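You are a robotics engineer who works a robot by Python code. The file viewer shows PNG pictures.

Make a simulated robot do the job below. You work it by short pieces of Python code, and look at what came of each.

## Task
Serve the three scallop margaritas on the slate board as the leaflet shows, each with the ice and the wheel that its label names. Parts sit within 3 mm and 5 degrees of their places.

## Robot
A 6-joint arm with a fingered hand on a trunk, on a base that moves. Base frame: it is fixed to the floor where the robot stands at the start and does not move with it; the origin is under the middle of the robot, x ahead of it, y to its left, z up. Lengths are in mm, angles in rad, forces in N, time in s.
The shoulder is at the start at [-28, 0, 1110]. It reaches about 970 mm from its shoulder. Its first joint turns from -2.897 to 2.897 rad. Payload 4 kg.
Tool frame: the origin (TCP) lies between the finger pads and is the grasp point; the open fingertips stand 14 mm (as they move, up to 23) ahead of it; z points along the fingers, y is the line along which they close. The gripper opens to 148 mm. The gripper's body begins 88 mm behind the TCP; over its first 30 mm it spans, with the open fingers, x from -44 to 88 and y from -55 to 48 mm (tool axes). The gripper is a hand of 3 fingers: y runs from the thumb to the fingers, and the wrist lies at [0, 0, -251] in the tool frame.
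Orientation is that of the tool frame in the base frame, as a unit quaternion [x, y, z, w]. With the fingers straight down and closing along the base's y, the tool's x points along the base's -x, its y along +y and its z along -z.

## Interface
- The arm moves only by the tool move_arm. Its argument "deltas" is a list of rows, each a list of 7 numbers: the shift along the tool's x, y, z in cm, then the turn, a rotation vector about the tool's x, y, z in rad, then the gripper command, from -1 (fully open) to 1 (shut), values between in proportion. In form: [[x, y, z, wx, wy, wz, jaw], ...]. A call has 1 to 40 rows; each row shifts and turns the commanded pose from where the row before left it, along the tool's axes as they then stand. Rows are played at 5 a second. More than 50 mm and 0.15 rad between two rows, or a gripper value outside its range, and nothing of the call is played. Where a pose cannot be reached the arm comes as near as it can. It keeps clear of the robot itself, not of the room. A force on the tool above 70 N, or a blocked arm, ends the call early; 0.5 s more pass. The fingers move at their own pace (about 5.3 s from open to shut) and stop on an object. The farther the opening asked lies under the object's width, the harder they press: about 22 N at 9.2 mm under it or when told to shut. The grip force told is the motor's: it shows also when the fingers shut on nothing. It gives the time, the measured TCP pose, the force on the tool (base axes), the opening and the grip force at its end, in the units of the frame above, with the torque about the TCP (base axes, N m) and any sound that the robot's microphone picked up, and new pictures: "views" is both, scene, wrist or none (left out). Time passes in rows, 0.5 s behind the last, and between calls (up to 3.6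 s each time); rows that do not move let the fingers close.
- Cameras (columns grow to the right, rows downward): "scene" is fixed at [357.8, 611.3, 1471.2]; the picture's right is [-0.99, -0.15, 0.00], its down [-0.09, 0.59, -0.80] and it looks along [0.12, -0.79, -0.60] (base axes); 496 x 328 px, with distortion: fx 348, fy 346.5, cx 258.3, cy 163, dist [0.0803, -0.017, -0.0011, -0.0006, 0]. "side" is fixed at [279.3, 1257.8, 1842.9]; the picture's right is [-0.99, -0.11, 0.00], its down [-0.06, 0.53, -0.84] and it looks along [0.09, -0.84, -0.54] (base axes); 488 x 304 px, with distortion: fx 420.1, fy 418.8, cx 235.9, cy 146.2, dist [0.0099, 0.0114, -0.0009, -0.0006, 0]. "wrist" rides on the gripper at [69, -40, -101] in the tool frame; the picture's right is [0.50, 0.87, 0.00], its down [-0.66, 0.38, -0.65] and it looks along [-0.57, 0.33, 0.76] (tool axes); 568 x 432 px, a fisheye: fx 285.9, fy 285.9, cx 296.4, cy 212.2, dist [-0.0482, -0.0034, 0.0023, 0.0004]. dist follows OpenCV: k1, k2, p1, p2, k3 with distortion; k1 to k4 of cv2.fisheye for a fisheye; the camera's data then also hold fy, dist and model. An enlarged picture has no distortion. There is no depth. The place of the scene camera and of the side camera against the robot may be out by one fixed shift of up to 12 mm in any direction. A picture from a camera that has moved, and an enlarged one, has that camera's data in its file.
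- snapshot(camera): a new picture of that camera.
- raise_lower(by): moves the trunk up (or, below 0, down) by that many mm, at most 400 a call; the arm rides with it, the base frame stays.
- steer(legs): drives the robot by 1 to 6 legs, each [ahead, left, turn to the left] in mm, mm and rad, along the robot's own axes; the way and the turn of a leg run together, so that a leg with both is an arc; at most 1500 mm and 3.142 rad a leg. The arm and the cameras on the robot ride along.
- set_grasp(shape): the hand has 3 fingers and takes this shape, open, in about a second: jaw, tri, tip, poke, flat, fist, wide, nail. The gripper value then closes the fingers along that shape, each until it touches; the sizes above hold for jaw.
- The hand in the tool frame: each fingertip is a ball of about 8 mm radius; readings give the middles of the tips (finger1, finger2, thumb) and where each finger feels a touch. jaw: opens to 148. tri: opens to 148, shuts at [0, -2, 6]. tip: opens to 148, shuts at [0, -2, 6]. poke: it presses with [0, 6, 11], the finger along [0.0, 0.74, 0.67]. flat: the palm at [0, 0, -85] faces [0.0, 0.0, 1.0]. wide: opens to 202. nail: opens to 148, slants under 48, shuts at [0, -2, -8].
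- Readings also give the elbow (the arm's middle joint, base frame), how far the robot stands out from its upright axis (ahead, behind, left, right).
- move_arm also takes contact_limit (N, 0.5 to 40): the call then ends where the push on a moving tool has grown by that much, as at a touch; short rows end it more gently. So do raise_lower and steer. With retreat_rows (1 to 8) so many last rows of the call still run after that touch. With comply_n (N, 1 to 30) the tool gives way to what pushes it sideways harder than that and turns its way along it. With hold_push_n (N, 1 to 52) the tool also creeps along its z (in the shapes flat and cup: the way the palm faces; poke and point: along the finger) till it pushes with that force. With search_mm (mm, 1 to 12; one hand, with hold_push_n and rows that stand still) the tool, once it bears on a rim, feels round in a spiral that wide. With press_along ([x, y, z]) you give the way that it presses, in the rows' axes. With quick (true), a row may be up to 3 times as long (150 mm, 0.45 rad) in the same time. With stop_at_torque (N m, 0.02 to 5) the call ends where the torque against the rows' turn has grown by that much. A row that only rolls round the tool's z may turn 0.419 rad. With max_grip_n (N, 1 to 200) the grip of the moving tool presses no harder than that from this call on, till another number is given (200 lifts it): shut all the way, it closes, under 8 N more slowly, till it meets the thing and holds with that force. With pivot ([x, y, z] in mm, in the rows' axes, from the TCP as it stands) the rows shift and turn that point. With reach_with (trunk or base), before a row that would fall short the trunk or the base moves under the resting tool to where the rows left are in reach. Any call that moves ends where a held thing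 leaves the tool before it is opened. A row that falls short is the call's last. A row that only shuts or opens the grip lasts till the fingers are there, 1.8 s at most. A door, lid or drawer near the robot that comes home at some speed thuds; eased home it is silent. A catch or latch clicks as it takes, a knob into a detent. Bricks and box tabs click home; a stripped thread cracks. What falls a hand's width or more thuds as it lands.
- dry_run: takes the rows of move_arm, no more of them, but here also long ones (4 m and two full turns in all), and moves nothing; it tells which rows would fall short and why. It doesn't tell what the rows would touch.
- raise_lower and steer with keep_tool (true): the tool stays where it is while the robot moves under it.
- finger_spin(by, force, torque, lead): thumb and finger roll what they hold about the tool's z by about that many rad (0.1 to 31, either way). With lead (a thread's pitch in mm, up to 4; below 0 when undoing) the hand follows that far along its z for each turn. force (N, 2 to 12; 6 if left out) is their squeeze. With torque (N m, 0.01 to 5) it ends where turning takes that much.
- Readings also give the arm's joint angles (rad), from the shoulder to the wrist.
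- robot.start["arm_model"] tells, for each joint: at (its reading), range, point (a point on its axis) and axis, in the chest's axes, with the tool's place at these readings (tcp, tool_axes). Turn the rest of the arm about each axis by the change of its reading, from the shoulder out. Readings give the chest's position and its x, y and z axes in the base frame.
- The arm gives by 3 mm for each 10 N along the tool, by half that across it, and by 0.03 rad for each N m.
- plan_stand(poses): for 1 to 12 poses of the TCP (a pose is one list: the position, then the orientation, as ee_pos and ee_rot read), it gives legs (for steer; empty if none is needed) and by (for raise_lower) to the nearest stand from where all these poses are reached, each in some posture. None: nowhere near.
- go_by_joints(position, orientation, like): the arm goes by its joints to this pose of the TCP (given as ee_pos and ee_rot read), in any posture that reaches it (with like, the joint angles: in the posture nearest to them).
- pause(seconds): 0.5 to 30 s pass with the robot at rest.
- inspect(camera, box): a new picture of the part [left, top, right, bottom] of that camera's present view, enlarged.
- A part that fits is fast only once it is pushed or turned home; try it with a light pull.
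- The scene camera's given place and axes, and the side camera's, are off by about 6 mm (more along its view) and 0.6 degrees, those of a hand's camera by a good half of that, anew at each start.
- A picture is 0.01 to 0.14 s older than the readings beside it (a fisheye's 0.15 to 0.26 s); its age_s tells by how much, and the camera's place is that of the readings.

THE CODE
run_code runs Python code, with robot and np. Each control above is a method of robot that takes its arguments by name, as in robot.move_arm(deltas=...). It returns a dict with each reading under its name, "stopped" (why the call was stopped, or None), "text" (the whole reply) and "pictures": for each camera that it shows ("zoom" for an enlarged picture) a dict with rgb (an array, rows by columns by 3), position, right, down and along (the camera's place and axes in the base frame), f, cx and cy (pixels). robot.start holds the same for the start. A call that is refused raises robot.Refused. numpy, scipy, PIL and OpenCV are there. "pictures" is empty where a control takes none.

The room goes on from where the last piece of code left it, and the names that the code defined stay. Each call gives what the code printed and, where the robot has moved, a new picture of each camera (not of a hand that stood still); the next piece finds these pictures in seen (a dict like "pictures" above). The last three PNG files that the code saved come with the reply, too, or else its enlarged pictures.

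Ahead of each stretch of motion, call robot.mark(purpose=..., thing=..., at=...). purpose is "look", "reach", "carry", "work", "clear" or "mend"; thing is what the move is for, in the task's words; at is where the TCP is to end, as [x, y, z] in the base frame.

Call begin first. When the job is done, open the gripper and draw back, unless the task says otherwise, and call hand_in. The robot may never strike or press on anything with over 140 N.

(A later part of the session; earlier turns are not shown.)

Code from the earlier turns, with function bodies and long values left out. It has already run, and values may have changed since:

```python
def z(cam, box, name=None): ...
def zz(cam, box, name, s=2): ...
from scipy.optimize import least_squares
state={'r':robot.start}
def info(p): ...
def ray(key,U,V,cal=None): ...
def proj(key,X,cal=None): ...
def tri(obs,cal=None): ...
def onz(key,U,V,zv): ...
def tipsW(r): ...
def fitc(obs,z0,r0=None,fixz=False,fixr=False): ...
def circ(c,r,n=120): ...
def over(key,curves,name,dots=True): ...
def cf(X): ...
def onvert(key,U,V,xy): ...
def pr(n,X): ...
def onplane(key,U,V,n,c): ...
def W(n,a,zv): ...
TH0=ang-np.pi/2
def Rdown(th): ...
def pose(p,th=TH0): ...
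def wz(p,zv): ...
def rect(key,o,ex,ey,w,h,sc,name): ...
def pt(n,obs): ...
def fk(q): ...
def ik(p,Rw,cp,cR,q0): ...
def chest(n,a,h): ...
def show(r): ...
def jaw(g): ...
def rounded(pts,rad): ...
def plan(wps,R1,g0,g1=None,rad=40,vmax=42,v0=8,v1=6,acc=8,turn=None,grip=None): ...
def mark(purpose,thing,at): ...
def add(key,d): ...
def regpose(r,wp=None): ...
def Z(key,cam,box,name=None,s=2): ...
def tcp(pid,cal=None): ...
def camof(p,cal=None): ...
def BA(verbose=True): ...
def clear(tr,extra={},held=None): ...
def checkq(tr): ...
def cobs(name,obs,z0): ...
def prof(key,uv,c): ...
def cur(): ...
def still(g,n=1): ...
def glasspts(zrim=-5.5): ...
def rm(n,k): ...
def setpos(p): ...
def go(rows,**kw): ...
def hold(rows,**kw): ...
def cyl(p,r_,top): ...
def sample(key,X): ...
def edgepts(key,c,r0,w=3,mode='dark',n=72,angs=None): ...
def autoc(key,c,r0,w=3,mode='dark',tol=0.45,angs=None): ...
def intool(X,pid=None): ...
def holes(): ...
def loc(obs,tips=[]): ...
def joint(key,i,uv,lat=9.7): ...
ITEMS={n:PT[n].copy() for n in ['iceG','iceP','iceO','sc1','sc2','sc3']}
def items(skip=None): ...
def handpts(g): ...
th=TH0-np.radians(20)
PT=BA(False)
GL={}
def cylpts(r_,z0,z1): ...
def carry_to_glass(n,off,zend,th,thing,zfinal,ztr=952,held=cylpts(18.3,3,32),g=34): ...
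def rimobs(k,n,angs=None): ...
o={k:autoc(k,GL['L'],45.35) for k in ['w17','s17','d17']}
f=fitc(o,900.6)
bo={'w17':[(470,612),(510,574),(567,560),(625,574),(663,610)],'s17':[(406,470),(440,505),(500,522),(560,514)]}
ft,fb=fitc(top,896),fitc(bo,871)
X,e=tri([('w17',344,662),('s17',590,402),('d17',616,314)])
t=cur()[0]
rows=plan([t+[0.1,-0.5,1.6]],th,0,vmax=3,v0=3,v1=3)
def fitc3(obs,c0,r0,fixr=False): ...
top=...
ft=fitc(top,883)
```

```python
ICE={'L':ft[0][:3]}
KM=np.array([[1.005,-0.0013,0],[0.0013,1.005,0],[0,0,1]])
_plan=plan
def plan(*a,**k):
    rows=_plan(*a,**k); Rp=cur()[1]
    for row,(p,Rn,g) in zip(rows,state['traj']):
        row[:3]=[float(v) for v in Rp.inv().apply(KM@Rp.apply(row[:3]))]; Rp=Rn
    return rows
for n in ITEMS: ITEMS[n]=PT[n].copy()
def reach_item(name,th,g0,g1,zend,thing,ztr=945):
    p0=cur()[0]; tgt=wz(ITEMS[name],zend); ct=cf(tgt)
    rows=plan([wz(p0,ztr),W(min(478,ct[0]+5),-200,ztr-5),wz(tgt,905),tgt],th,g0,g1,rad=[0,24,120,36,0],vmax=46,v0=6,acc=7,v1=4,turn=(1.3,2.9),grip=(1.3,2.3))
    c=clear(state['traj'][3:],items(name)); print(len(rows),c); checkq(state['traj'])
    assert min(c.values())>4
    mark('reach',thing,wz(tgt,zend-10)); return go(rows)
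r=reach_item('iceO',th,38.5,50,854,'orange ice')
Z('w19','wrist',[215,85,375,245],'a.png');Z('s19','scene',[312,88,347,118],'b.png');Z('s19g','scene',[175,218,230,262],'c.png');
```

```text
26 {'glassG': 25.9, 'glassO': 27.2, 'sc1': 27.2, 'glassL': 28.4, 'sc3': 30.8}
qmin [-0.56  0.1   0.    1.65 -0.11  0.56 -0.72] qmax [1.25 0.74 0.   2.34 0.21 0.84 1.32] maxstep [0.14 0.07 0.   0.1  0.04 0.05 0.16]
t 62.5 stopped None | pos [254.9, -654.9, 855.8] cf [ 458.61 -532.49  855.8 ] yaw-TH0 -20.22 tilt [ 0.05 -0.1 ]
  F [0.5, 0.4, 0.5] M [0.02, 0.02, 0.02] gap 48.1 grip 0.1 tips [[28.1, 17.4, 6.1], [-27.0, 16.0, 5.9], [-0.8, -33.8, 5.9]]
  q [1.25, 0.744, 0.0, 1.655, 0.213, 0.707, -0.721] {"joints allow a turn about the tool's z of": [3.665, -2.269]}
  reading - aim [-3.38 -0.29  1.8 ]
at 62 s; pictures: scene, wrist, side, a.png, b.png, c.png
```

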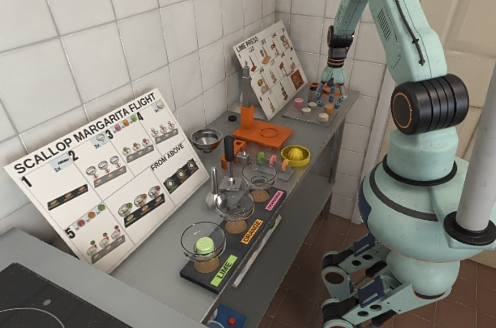

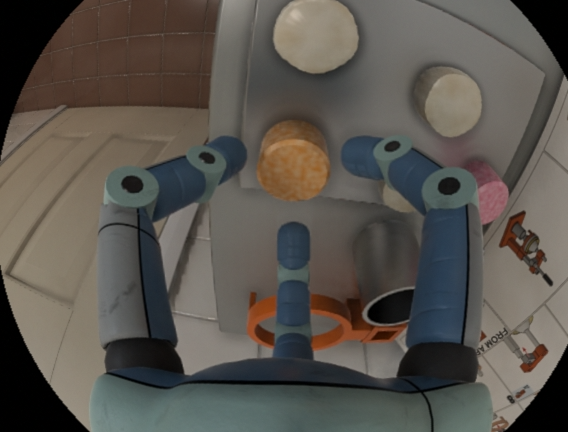

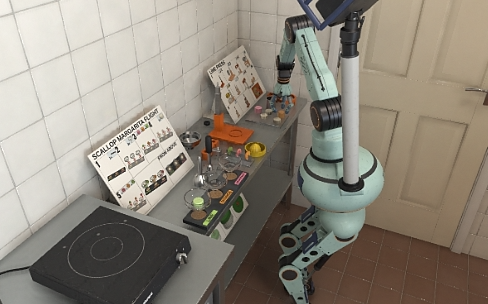

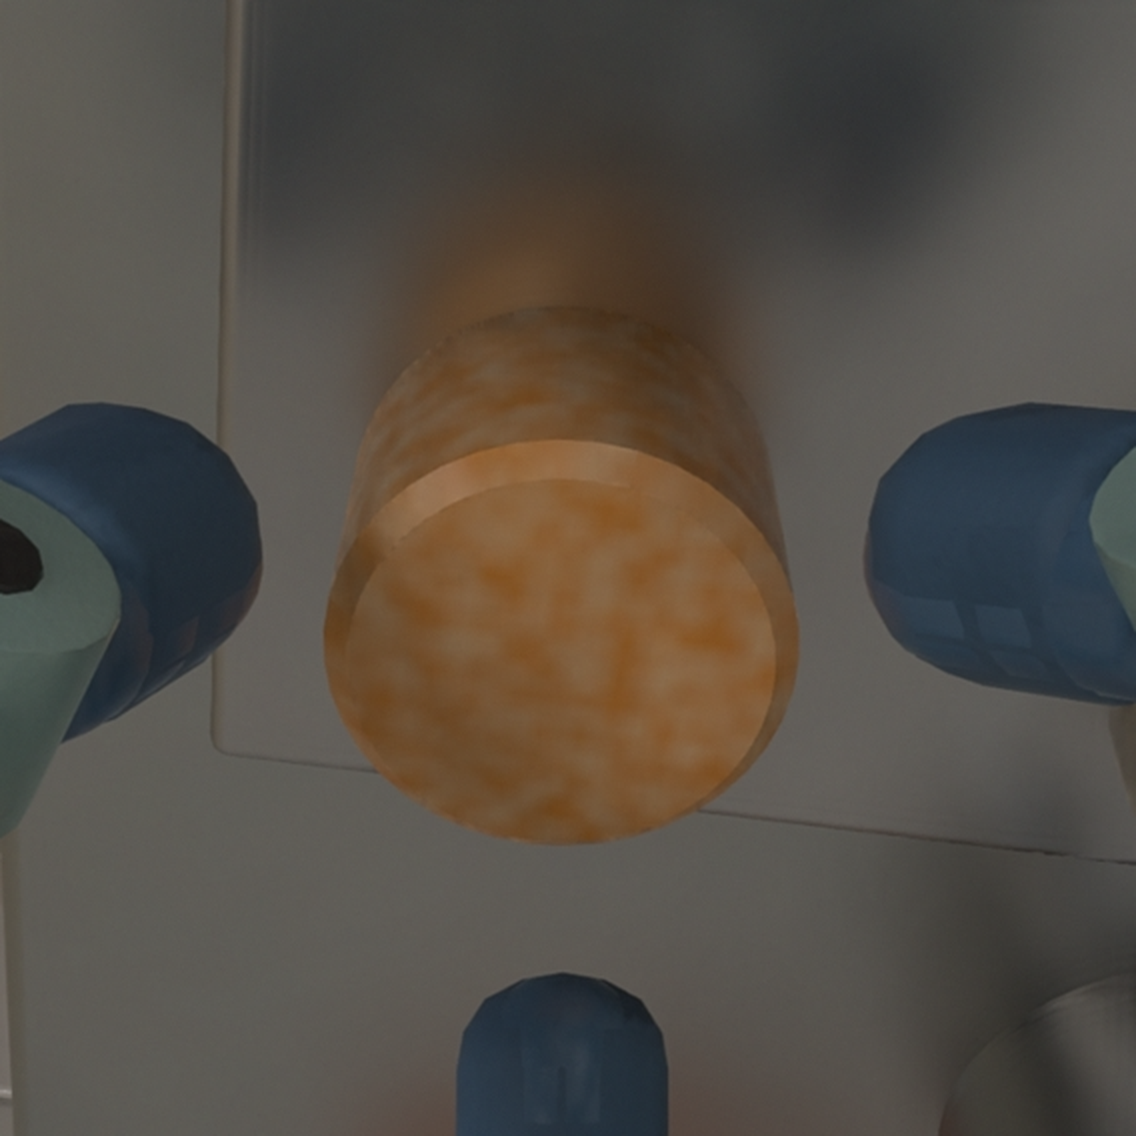

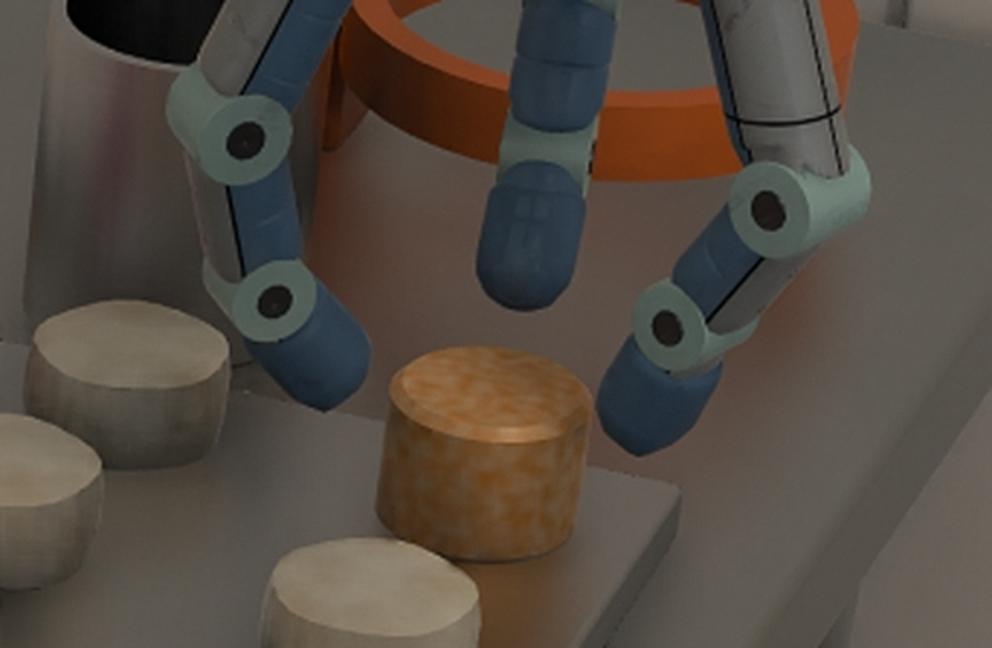

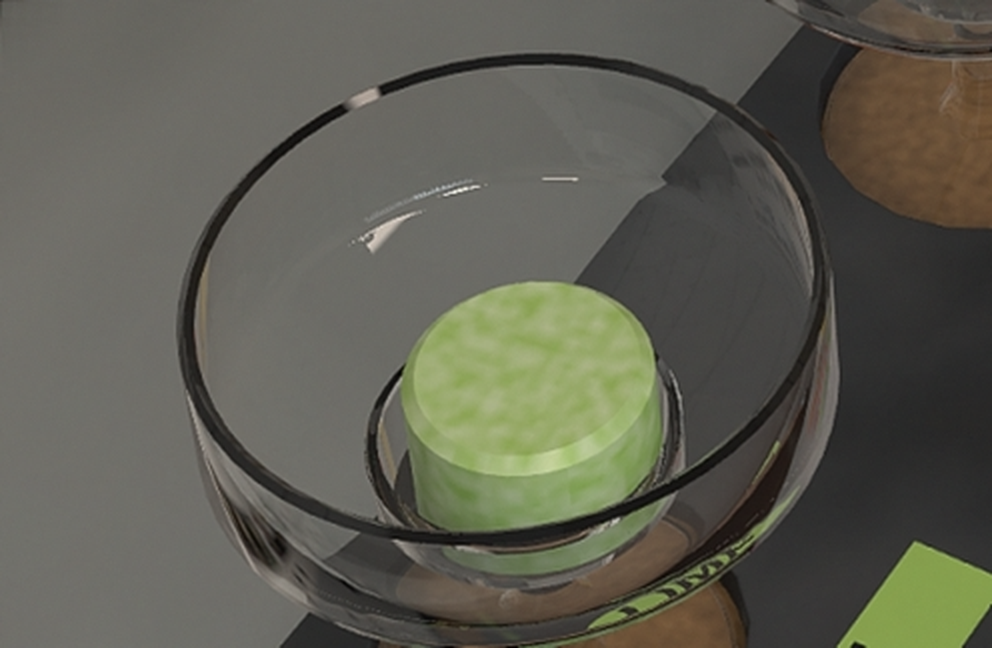

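```python
top={'w19':[(346,660),(370,572),(440,510),(560,478),(680,510),(750,575),(775,665),(735,770),(560,845),(400,785)],'s19':[(401,385),(490,347),(580,392),(490,427),(430,357),(550,360),(430,414),(550,419)]}
sh={'w19':[(324,640),(360,532),(440,468),(560,439),(680,467),(760,535),(798,645)]}
f=fitc({'w19':top['w19']},839,16.55,fixr=True); print(f,intool(f[0]))
f=fitc(sh,837,18.31,fixr=True); print(f,intool(f[0]))
fs_=fitc({'s19':top['s19']},839.0,fixz=True); print(fs_)
fw=fitc({'w19':top['w19']},839,fixz=True)
loc([('w19',fs_[0][:3],proj('w19',fw[0][:3])[0])],[('s19',0,(324,363)),('s19',1,(524,264)),('s19',2,(643,408))])
print(intool(fs_[0]))
rimobs('s19g','L');
Z('w19s','wrist',[265,0,510,235],'a.png');
```

```text
(array([ 258.49, -654.54,  839.26,   16.55]), 0.07) [ 0.2   0.08 14.74]
(array([ 258.57, -654.29,  837.22,   18.31]), 0.04) [ 0.44 -0.02 16.78]
(array([ 258.11, -653.49,  839.  ,   16.16]), 0.49)
loc [ 257.87 -653.76  853.48] d [ 2.97  1.14 -2.32] [-0.01  0.   -0.01] res [ 0.01 -0.06 -0.08 -1.07 -0.67  1.78  1.68 -0.57]
[ 0.37 -0.01 14.48]
rim s19g 68 (array([542.82, 135.07, 900.58,  45.32]), 0.2)
at 62 s; pictures: a.png
```

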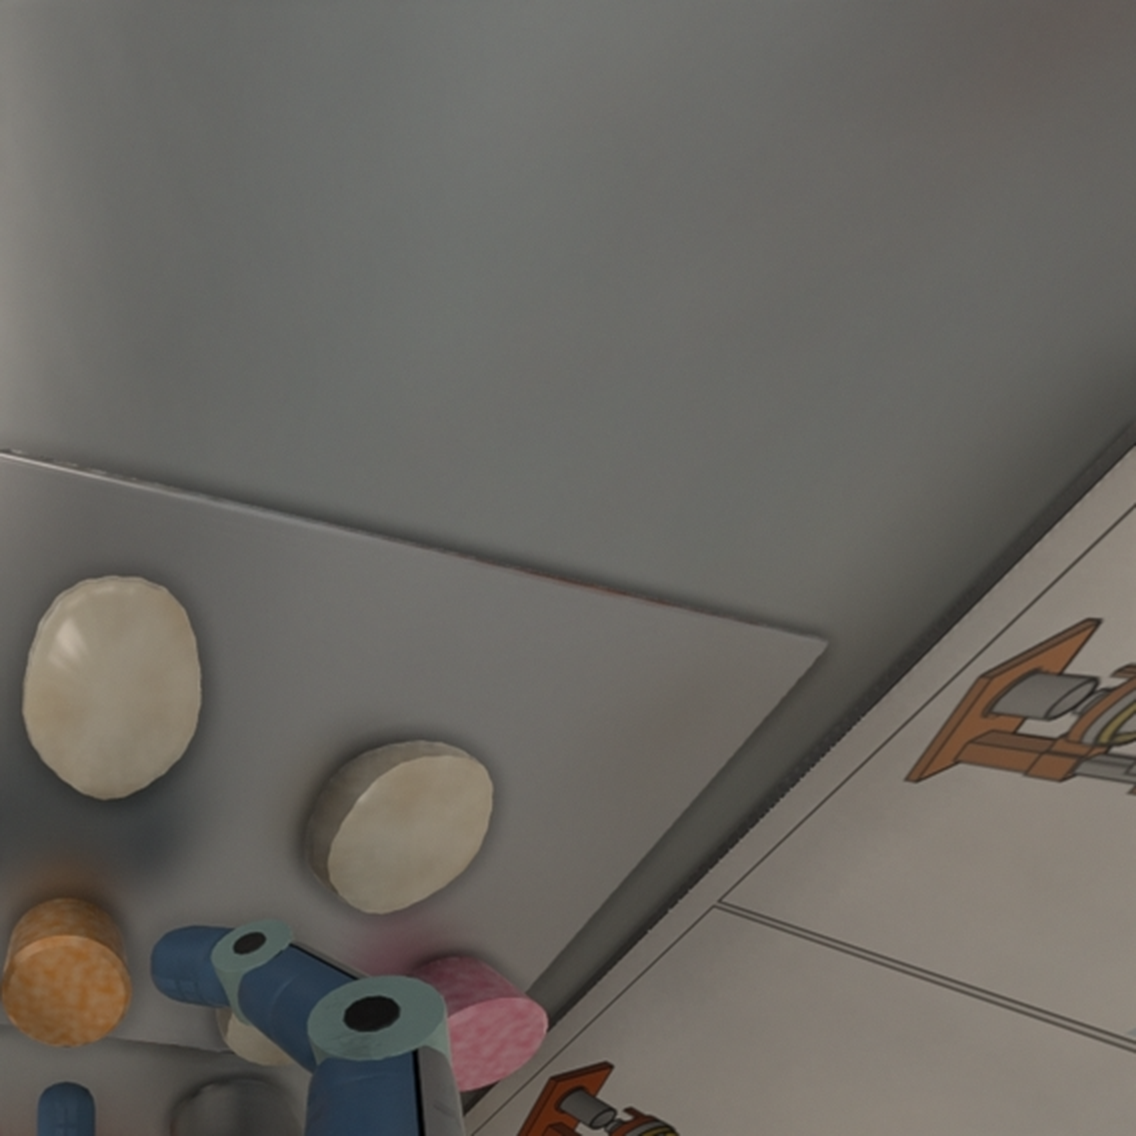

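```python
def grasp(offnow,offwant,g,thing,force=4):
    p0,R0=cur(); tgt=p0+R0.apply(np.array(offnow)-np.array(offwant))
    rows=plan([wz(tgt,(tgt[2]+p0[2])/2),tgt],R0,g,rad=3,vmax=6,v0=4,v1=3,acc=3)
    mark('reach',thing,tgt); return go(rows+still(0,2),max_grip_n=force)
r=grasp([.3,0,14.6],[-.8,.5,3.7],50,'orange ice')
Z('w20','wrist',[215,85,375,245],'a.png');
```

```text
t 64.5 stopped None | pos [253.7, -655.6, 843.9] cf [ 457.71 -533.55  843.9 ] yaw-TH0 -20.22 tilt [ 0.05 -0.1 ]
  F [0.5, 0.6, 0.0] M [0.0, -0.01, -0.03] gap 33.5 grip 4.4 tips [[21.3, 11.9, 4.6], [-22.4, 13.0, 4.9], [0.5, -22.9, 5.9]]
  q [1.246, 0.763, 0.0, 1.658, 0.22, 0.684, -0.723] {'mean force': [-0.2, 0.33, 0.37], 'touch': [[15.2, 9.2, 6.4], [-16.7, 10.4, 5.4], [-1.5, -16.8, 5.7]], "joints allow a turn about the tool's z of": [3.665, -2.269]}
  reading - aim [-4.48 -3.01  1.32]
at 65 s; pictures: scene, wrist, side, a.png
```

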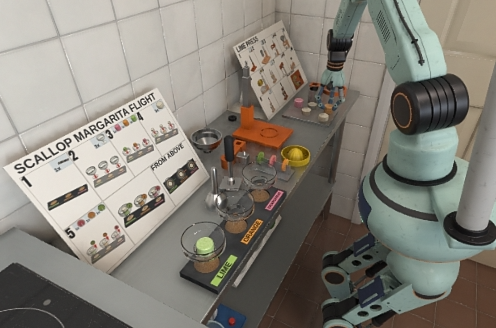

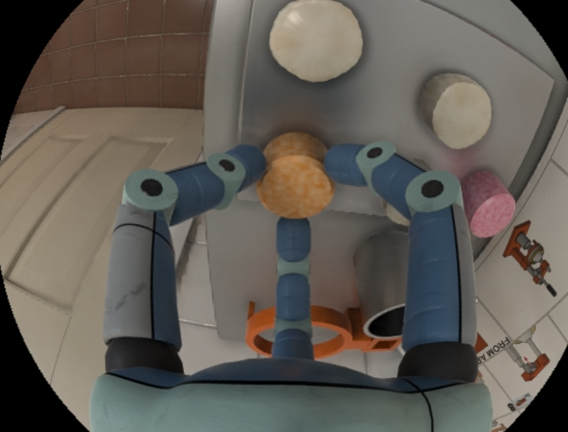

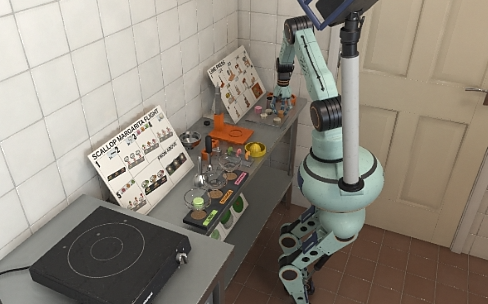

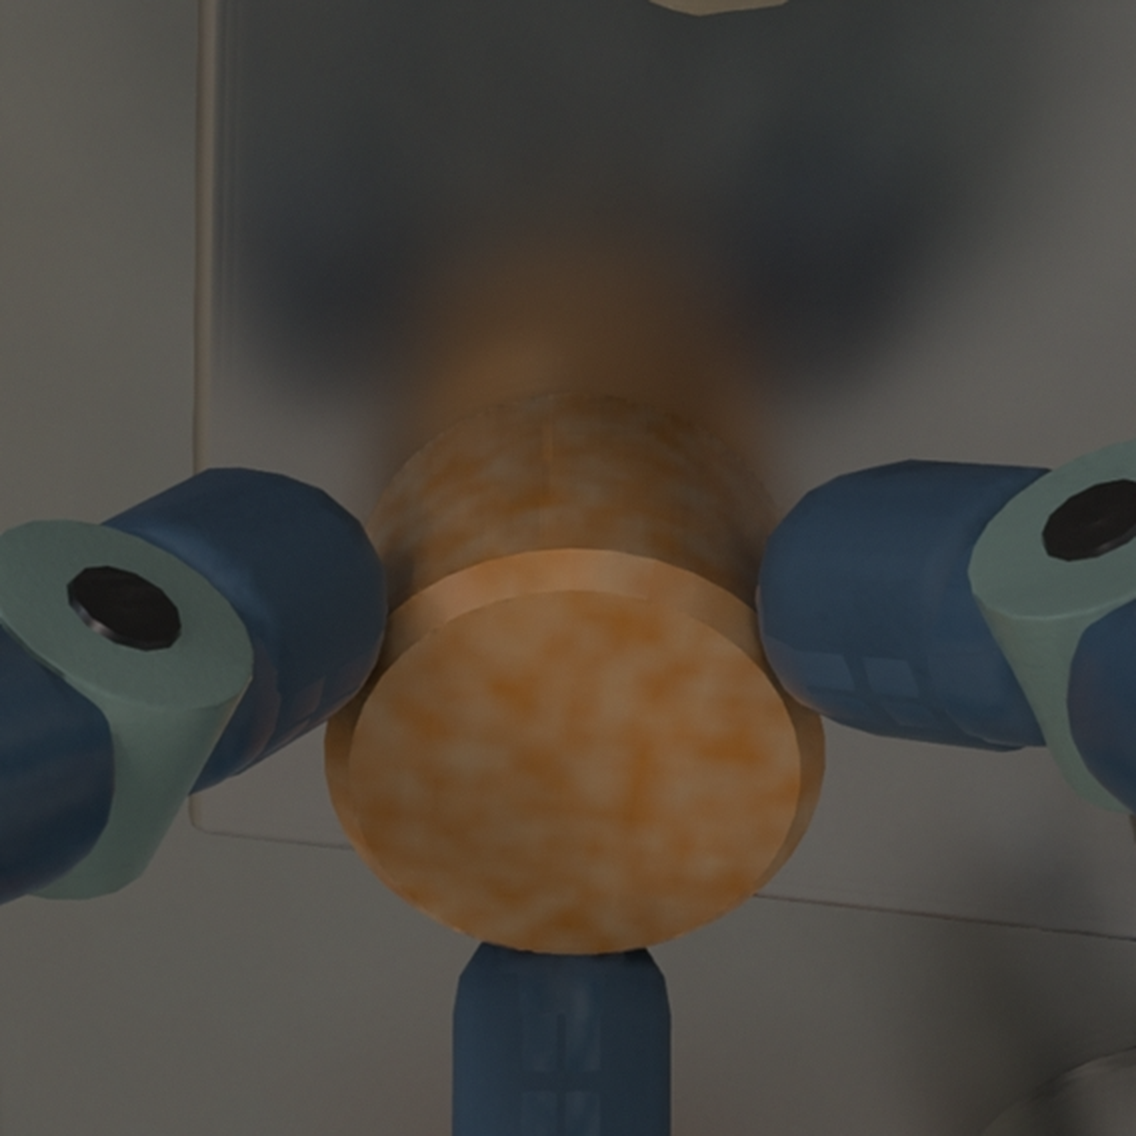

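```python
topw=[(350,770),(378,680),(450,620),(575,590),(700,620),(770,680),(800,770),(755,893),(575,954),(410,905)]
f=fitc({'w20':topw},839,16.55,fixr=True); offi=intool(f[0]); print(f,offi)
del ITEMS['iceO']
r=carry_to_glass('O',offi*0.7,910,th,'orange ice',902)
Z('w21','wrist',[160,30,430,290],'a.png');Z('s21','scene',[205,182,262,228],'b.png');Z('w21i','wrist',[215,85,375,245],'c.png')
print(proj('w21',[PT[n] for n in ['O3','O4','G2','G1']]))
```

```text
(array([ 259.17, -654.93,  839.27,   16.55]), 0.2) [-1.17  2.25  3.31]
26 {'glassG': 20.0, 'sc3': 28.9, 'sc1': 29.8, 'sc2': 35.5, 'lever': 42.5}
qmin [-0.37  0.08  0.    1.66 -0.09  0.6  -0.72] qmax [1.25 0.75 0.   2.32 0.22 0.77 1.12] maxstep [0.13 0.07 0.   0.09 0.03 0.04 0.16]
t 70.2 stopped None | pos [499.7, 15.2, 911.0] cf [466.06 180.89 911.  ] yaw-TH0 -20.22 tilt [ 0.05 -0.1 ]
  F [0.2, -0.4, -0.1] M [-0.02, -0.03, -0.04] gap 33.5 grip 4.4 tips [[21.0, 13.3, 5.7], [-22.4, 13.0, 4.9], [0.5, -22.9, 5.9]]
  q [-0.37, 0.36, 0.0, 2.026, -0.096, 0.623, 1.134] {'touch': [[15.6, 9.4, 5.9], [-17.5, 9.0, 4.8], [0.4, -17.5, 6.3]], "joints allow a turn about the tool's z of": [1.745, -4.014]}
  reading - aim [0.43 1.45 1.  ]
[[317.59 246.26]
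 [409.86 263.06]
 [327.16 976.1 ]
 [377.47 980.95]]
at 70 s; pictures: scene, wrist, side, a.png, b.png, c.png
```

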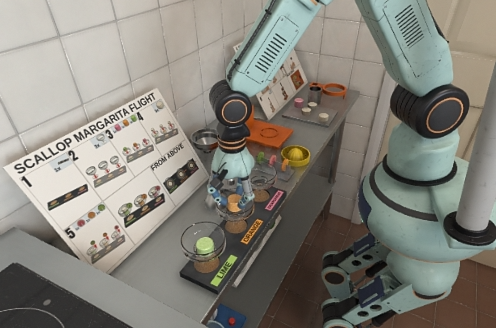

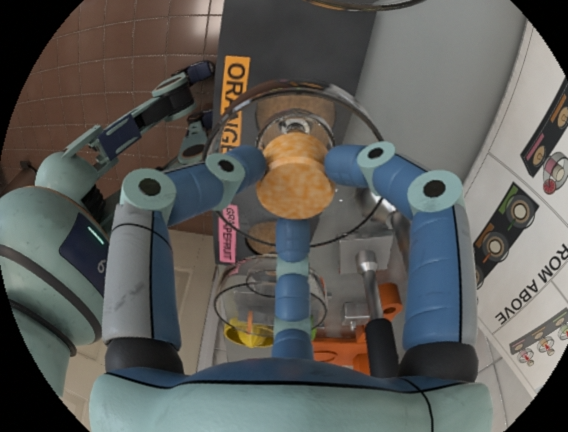

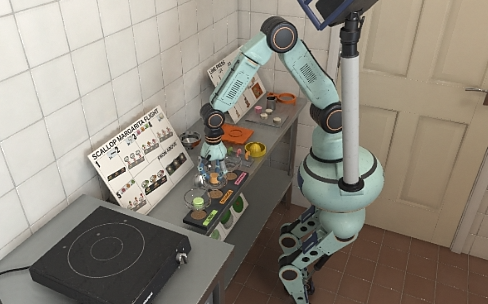

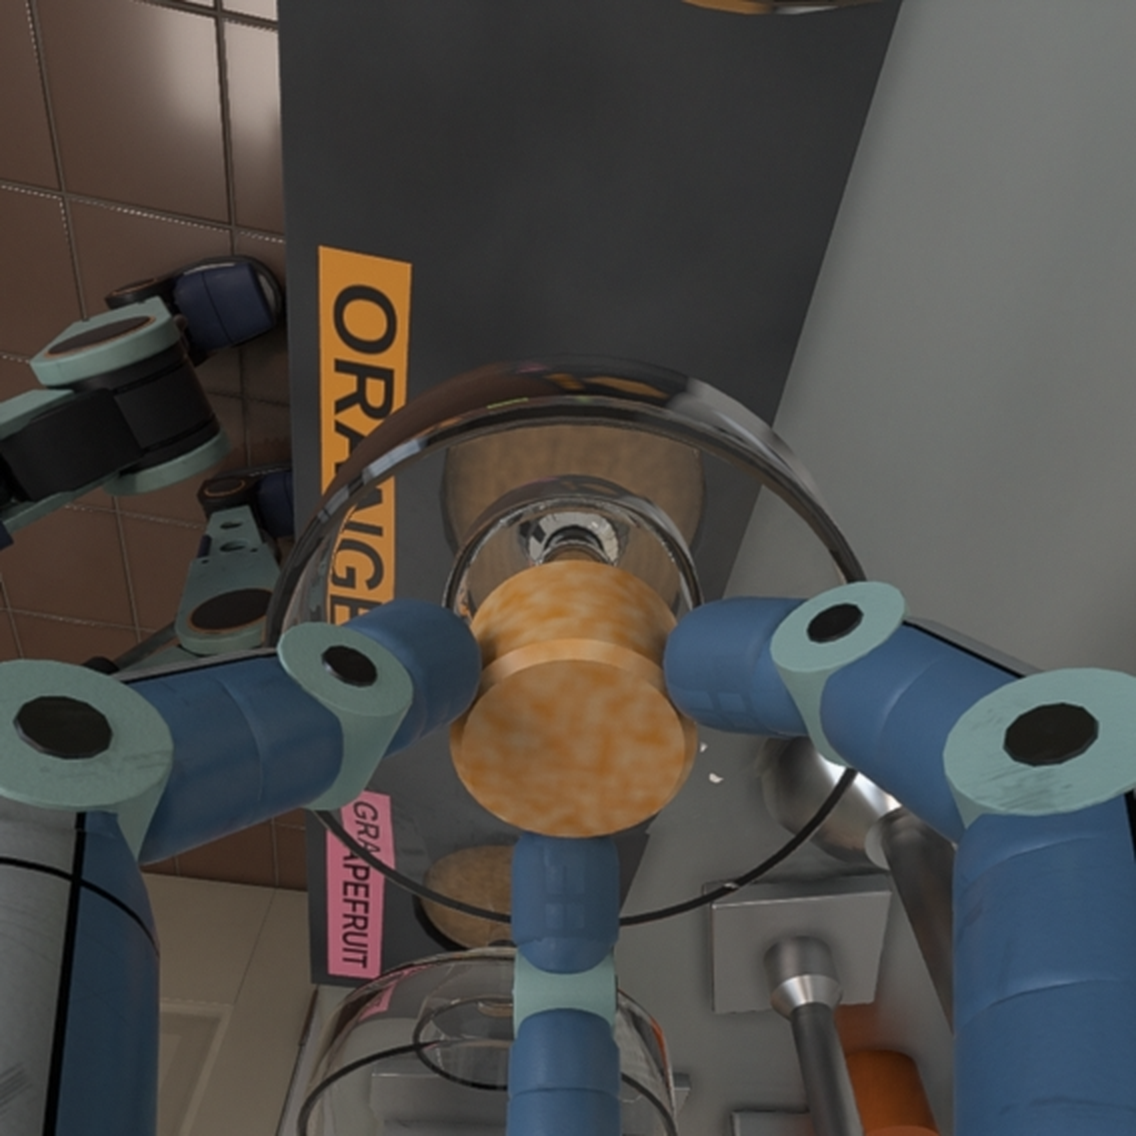

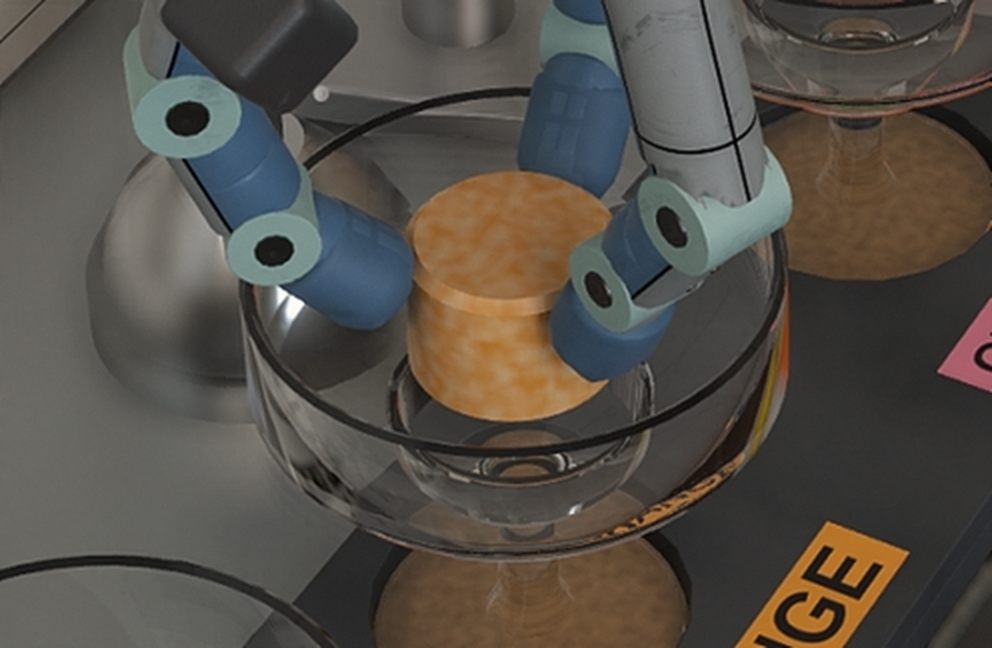

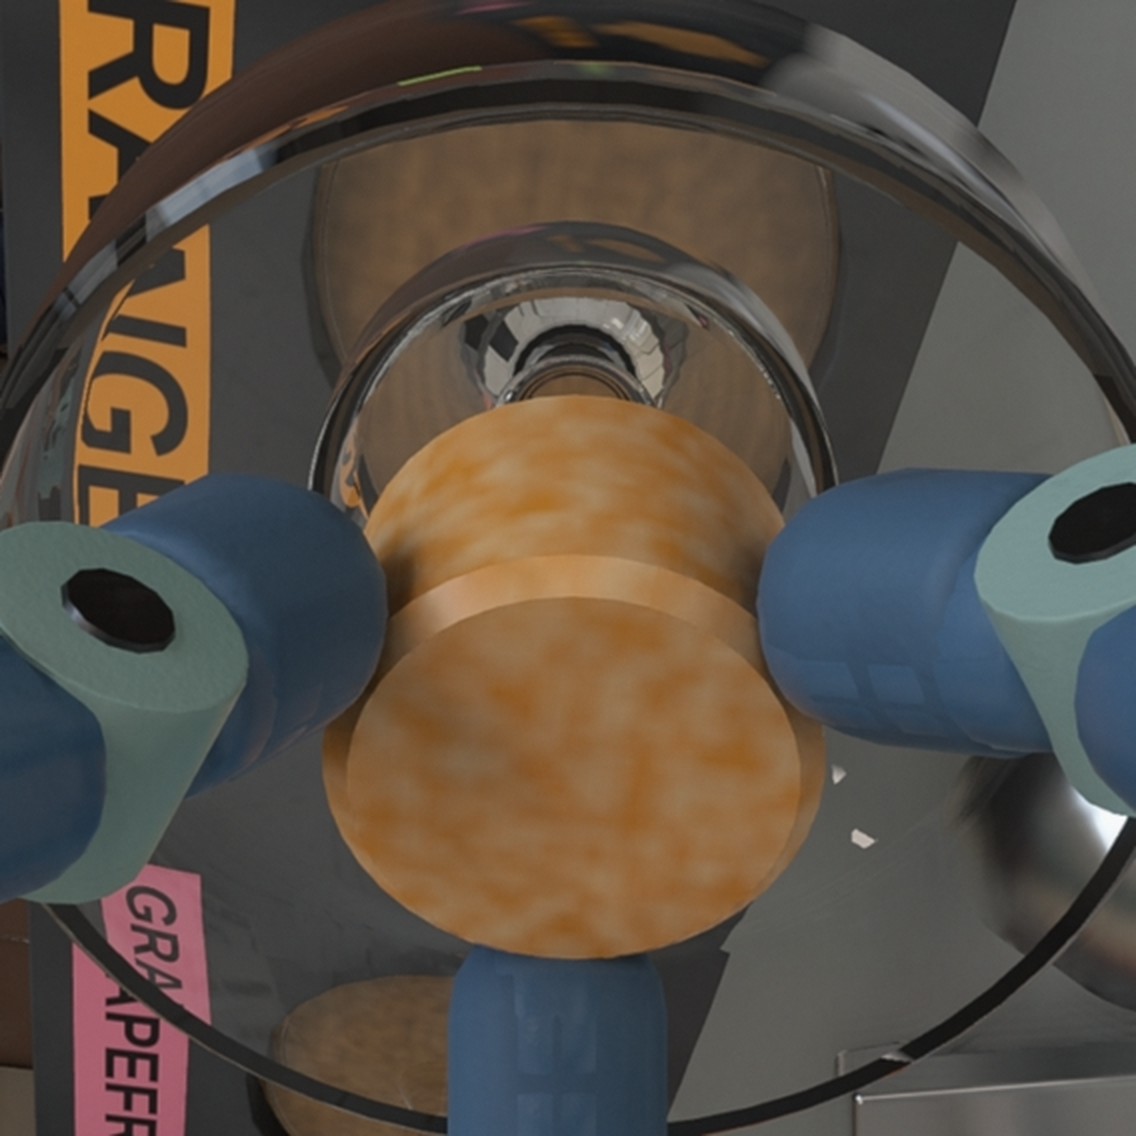

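```python
loc([rimobs('w21','O'),('w21','O3',(319,246)),('w21','O4',(412,263)),('w21','G2',(328,975))])
rimobs('s21','O')
top={'w21i':[(348,775),(378,684),(450,626),(575,596),(700,626),(770,686),(800,775),(755,897),(575,959),(410,910)],'s21':[(413,235),(440,192),(515,170),(585,190),(440,281),(500,298),(550,293)]}
bo={'w21i':[(375,507),(450,430),(575,395),(700,430),(775,505)],'s21':[(409,358),(440,402),(510,421),(575,407)]}
ft,fb=fitc(top,906),fitc(bo,881); print(ft,intool(ft[0]),fb,intool(fb[0]),GL['O'],intool(GL['O']))
```

```text
rim w21 45 (array([500.22,  12.57, 900.58,  45.05]), 0.17)
loc [499.1   13.83 910.62] d [-0.6  -1.37 -0.38] [ 0.01 -0.    0.  ] res [ 0.03  0.23  0.2   0.03 -0.32 -0.09  0.05 -0.11]
rim s21 45 (array([499.73,  12.37, 900.58,  45.49]), 0.17)
(array([499.99,  10.46, 906.15,  16.64]), 0.34) [-2.02  2.83  4.48] (array([500.12,  10.83, 880.45,  18.66]), 0.13) [-1.63  2.64 30.18] [499.96  12.12 900.58] [-0.75  1.74 10.04]
at 70 s; pictures: none, as the robot has not moved
```

```python
t,R0=cur(); tgt=wz(t+R0.apply([.25,-.1,0]),901.4)
rows=plan([tgt],th,0,vmax=3.5,v0=3.5,v1=1.5,acc=1)
mark('carry','orange ice',tgt)
r=go(rows+still(0,2)+still(38.5,1))
Z('w22','wrist',[160,30,430,290],'a.png');Z('s22','scene',[205,182,262,228],'b.png');
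rimobs('s22','O');rimobs('w22','O');print(proj('w22',[PT[n] for n in ['O3','O4','G2','G1']]))
```

```text
t 72.2 stopped None | pos [498.2, 15.8, 901.6] cf [464.44 180.95 901.6 ] yaw-TH0 -20.22 tilt [ 0.05 -0.1 ]
  F [-0.5, 0.6, 0.9] M [0.0, -0.04, 0.01] gap 36.8 grip 0.1 tips [[23.5, 12.8, 5.7], [-24.6, 14.4, 5.4], [0.2, -25.4, 5.9]]
  q [-0.368, 0.375, 0.0, 2.032, -0.098, 0.6, 1.134] {'mean force': [-0.07, -0.1, -0.21], 'touch': [[38.6, 20.9, 0.0], [-39.3, 23.3, 0.0], None], "joints allow a turn about the tool's z of": [1.745, -4.014]}
  reading - aim [-0.98  1.72  0.2 ]
rim s22 47 (array([499.71,  12.32, 900.58,  45.44]), 0.18)
rim w22 45 (array([499.86,  13.12, 900.58,  45.39]), 0.17)
[[ 308.03  256.42]
 [ 404.05  273.77]
 [ 322.25  997.15]
 [ 373.66 1001.97]]
at 72 s; pictures: scene, wrist, side, a.png, b.png
```

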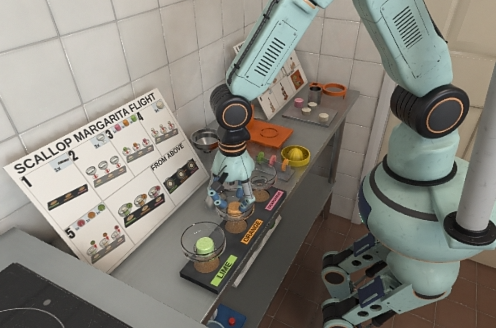

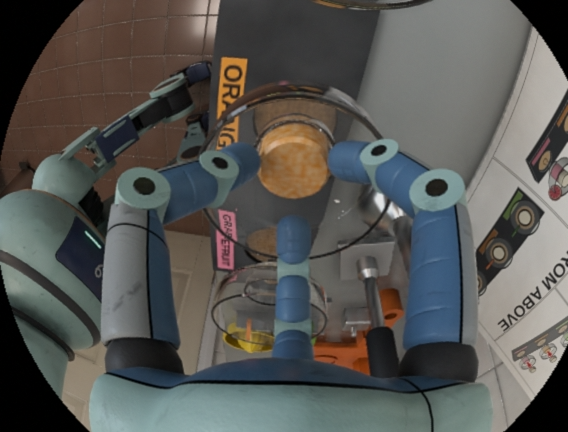

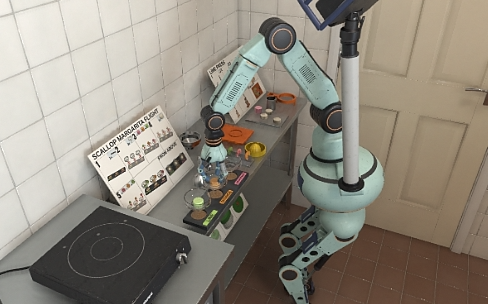

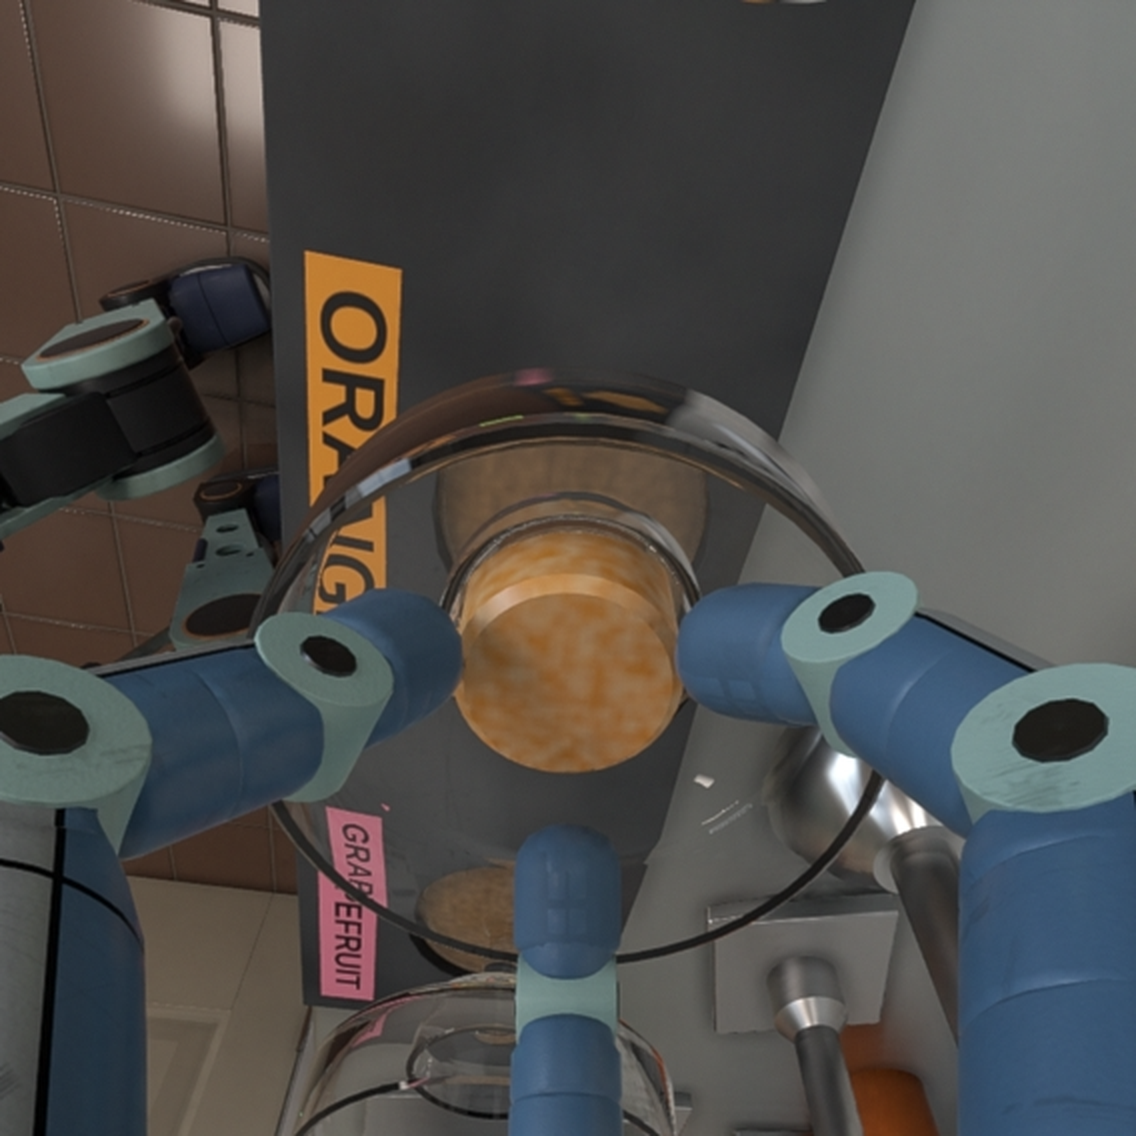

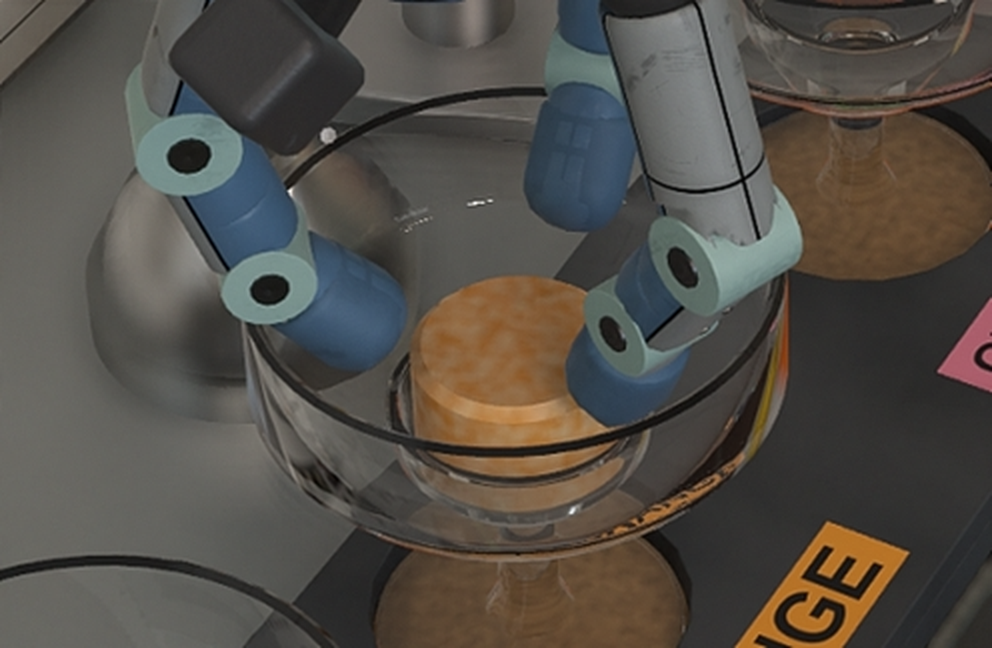

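```python
loc([rimobs('w22','O'),('w22','O3',(304,251)),('w22','O4',(402,268)),('w22','G2',(321,996)),('w22','G1',(373,1000))])
top={'w22':[(464,675),(490,620),(530,599),(570,594),(615,602),(655,635),(674,685),(645,746),(570,772),(492,743)],'s22':[(420,342),(445,298),(520,276),(575,286),(445,387),(510,407),(560,400)]}
ft=fitc(top,884); print(ft,fitc3(top,ft[0],16.55),GL['O']); ICE['O']=ft[0][:3]
assert abs(ft[0][2]-884.5)<1.5
th=TH0-np.radians(28)
r=reach_item('iceP',th,38.5,49,853,'grapefruit ice')
Z('w23','wrist',[215,85,375,245],'a.png');Z('s23','scene',[280,82,318,114],'b.png');
```

```text
rim w22 45 (array([499.86,  13.12, 900.58,  45.39]), 0.17)
loc [499.32  13.18 901.44] d [ 1.12 -2.62 -0.16] [-0.   -0.02 -0.03] res [-0.07  0.16  0.6  -0.1  -0.2   0.1   0.07 -0.32 -0.26  0.23]
(array([499.72,  12.88, 883.57,  16.65]), 0.17) (array([499.66,  12.76, 883.45,  16.79]), array([-1.16, -0.95]), 0.12) [499.96  12.12 900.58]
23 {'cup': 9.0, 'sc1': 14.8, 'sc2': 20.4, 'glassG': 26.6, 'glassO': 28.2}
qmin [-0.37  0.11  0.    1.25 -0.09  0.57 -0.35] qmax [1.09 0.91 0.   2.32 0.18 0.97 1.12] maxstep [0.13 0.09 0.   0.15 0.04 0.06 0.15]
t 77.3 stopped None | pos [376.7, -696.7, 853.5] cf [ 587.38 -531.3   853.5 ] yaw-TH0 -28.18 tilt [ 0.19 -0.17]
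  F [0.7, 0.2, -0.1] M [0.0, -0.03, 0.02] gap 48.2 grip 0.0 tips [[27.9, 15.7, 6.0], [-28.0, 15.4, 5.8], [-0.2, -32.3, 5.8]]
  q [1.087, 0.909, 0.0, 1.255, 0.166, 0.913, -0.356] {"joints allow a turn about the tool's z of": [3.316, -2.618]}
  reading - aim [-2.63 -3.09  0.5 ]
at 77 s; pictures: scene, wrist, side, a.png, b.png
```

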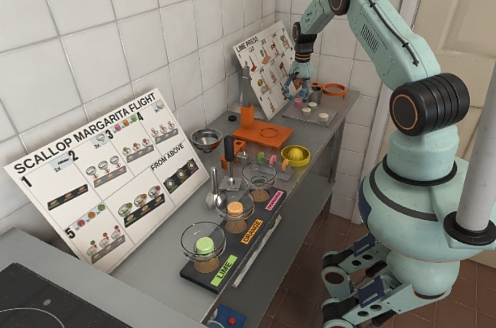

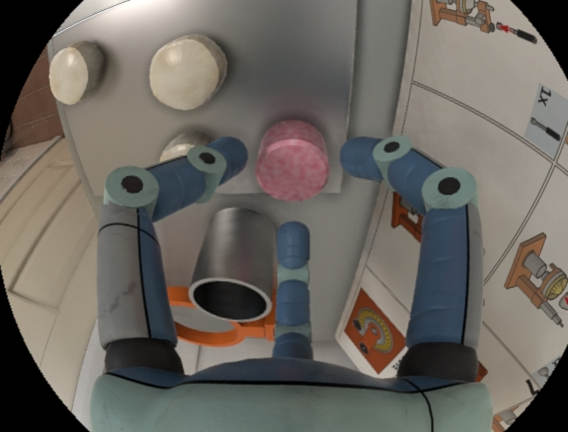

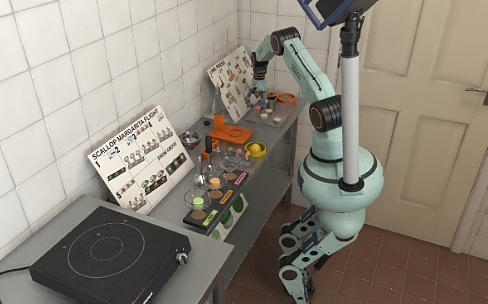

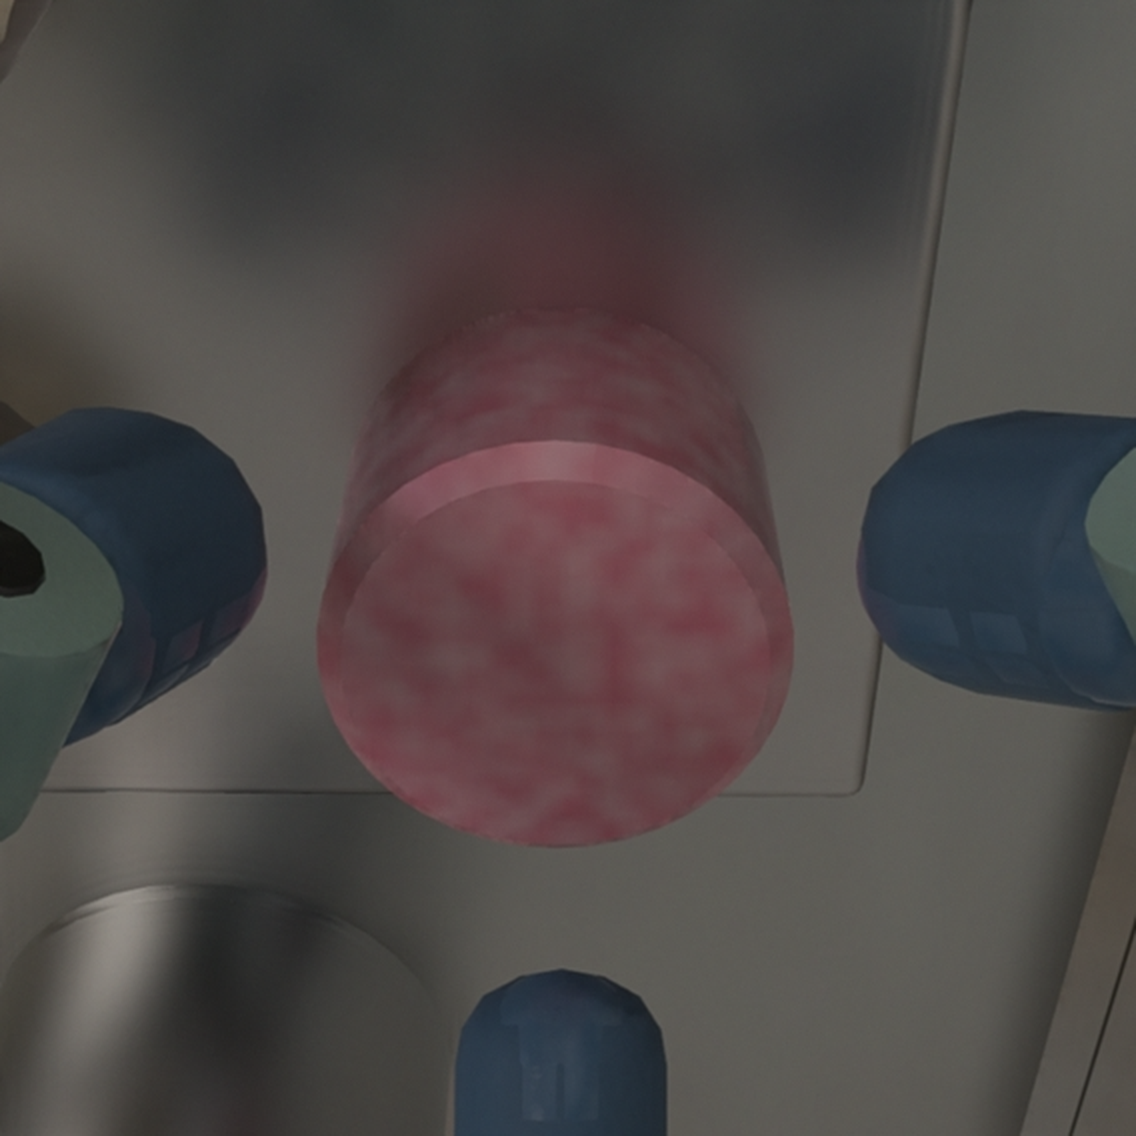

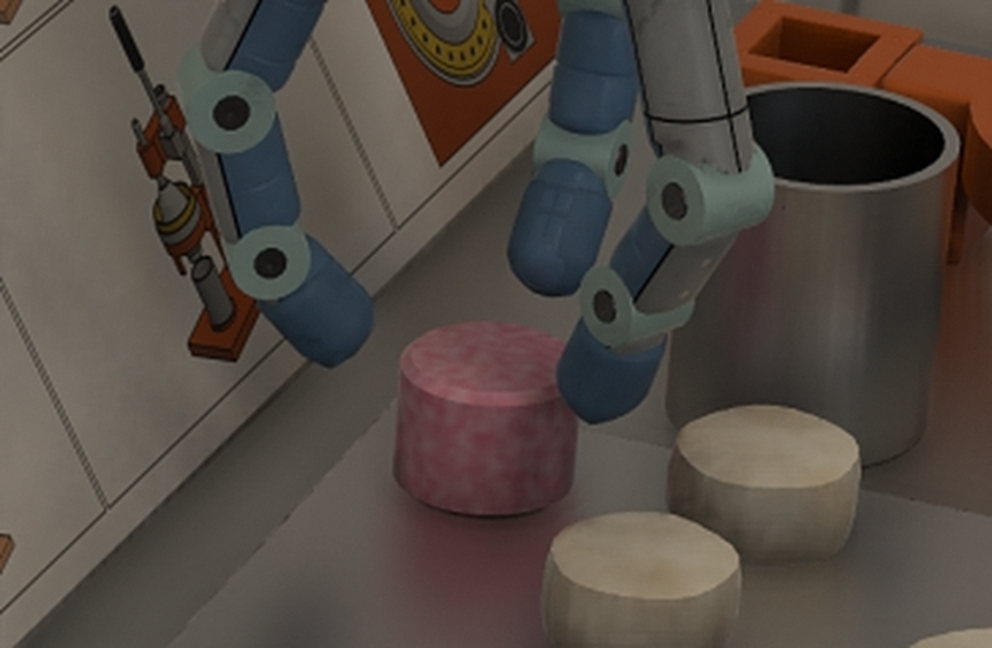

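```python
f=fitc({'w23':[(341,660),(365,573),(435,511),(555,480),(675,511),(745,577),(769,665),(729,772),(555,847),(394,787)]},839,16.55,fixr=True); o_=intool(f[0]); print(f,o_)
Z('w23s','wrist',[140,25,240,125],'b.png')
r=grasp(o_,[-1.1,1.0,3.7],49,'grapefruit ice')
Z('w24','wrist',[215,85,375,245],'a.png');
```

```text
(array([ 379.17, -693.48,  838.45,   16.55]), 0.09) [-0.04 -0.27 14.55]
t 79.2 stopped None | pos [375.9, -692.7, 844.2] cf [ 585.29 -527.8   844.2 ] yaw-TH0 -28.18 tilt [ 0.23 -0.28]
  F [0.1, 1.2, 0.3] M [0.01, 0.01, -0.02] gap 33.8 grip 2.6 tips [[20.9, 12.0, 6.6], [-22.4, 12.5, 5.1], [0.3, -24.2, 4.9]]
  q [1.084, 0.923, 0.0, 1.262, 0.169, 0.89, -0.356] {'mean force': [-0.25, 0.47, 0.13], 'touch': [[15.8, 10.0, 6.5], [-16.9, 10.6, 6.2], [0.7, -16.8, 5.8]], "joints allow a turn about the tool's z of": [3.316, -2.618]}
  reading - aim [-3.36 -0.74  2.05]
at 79 s; pictures: scene, wrist, side, b.png, a.png
```

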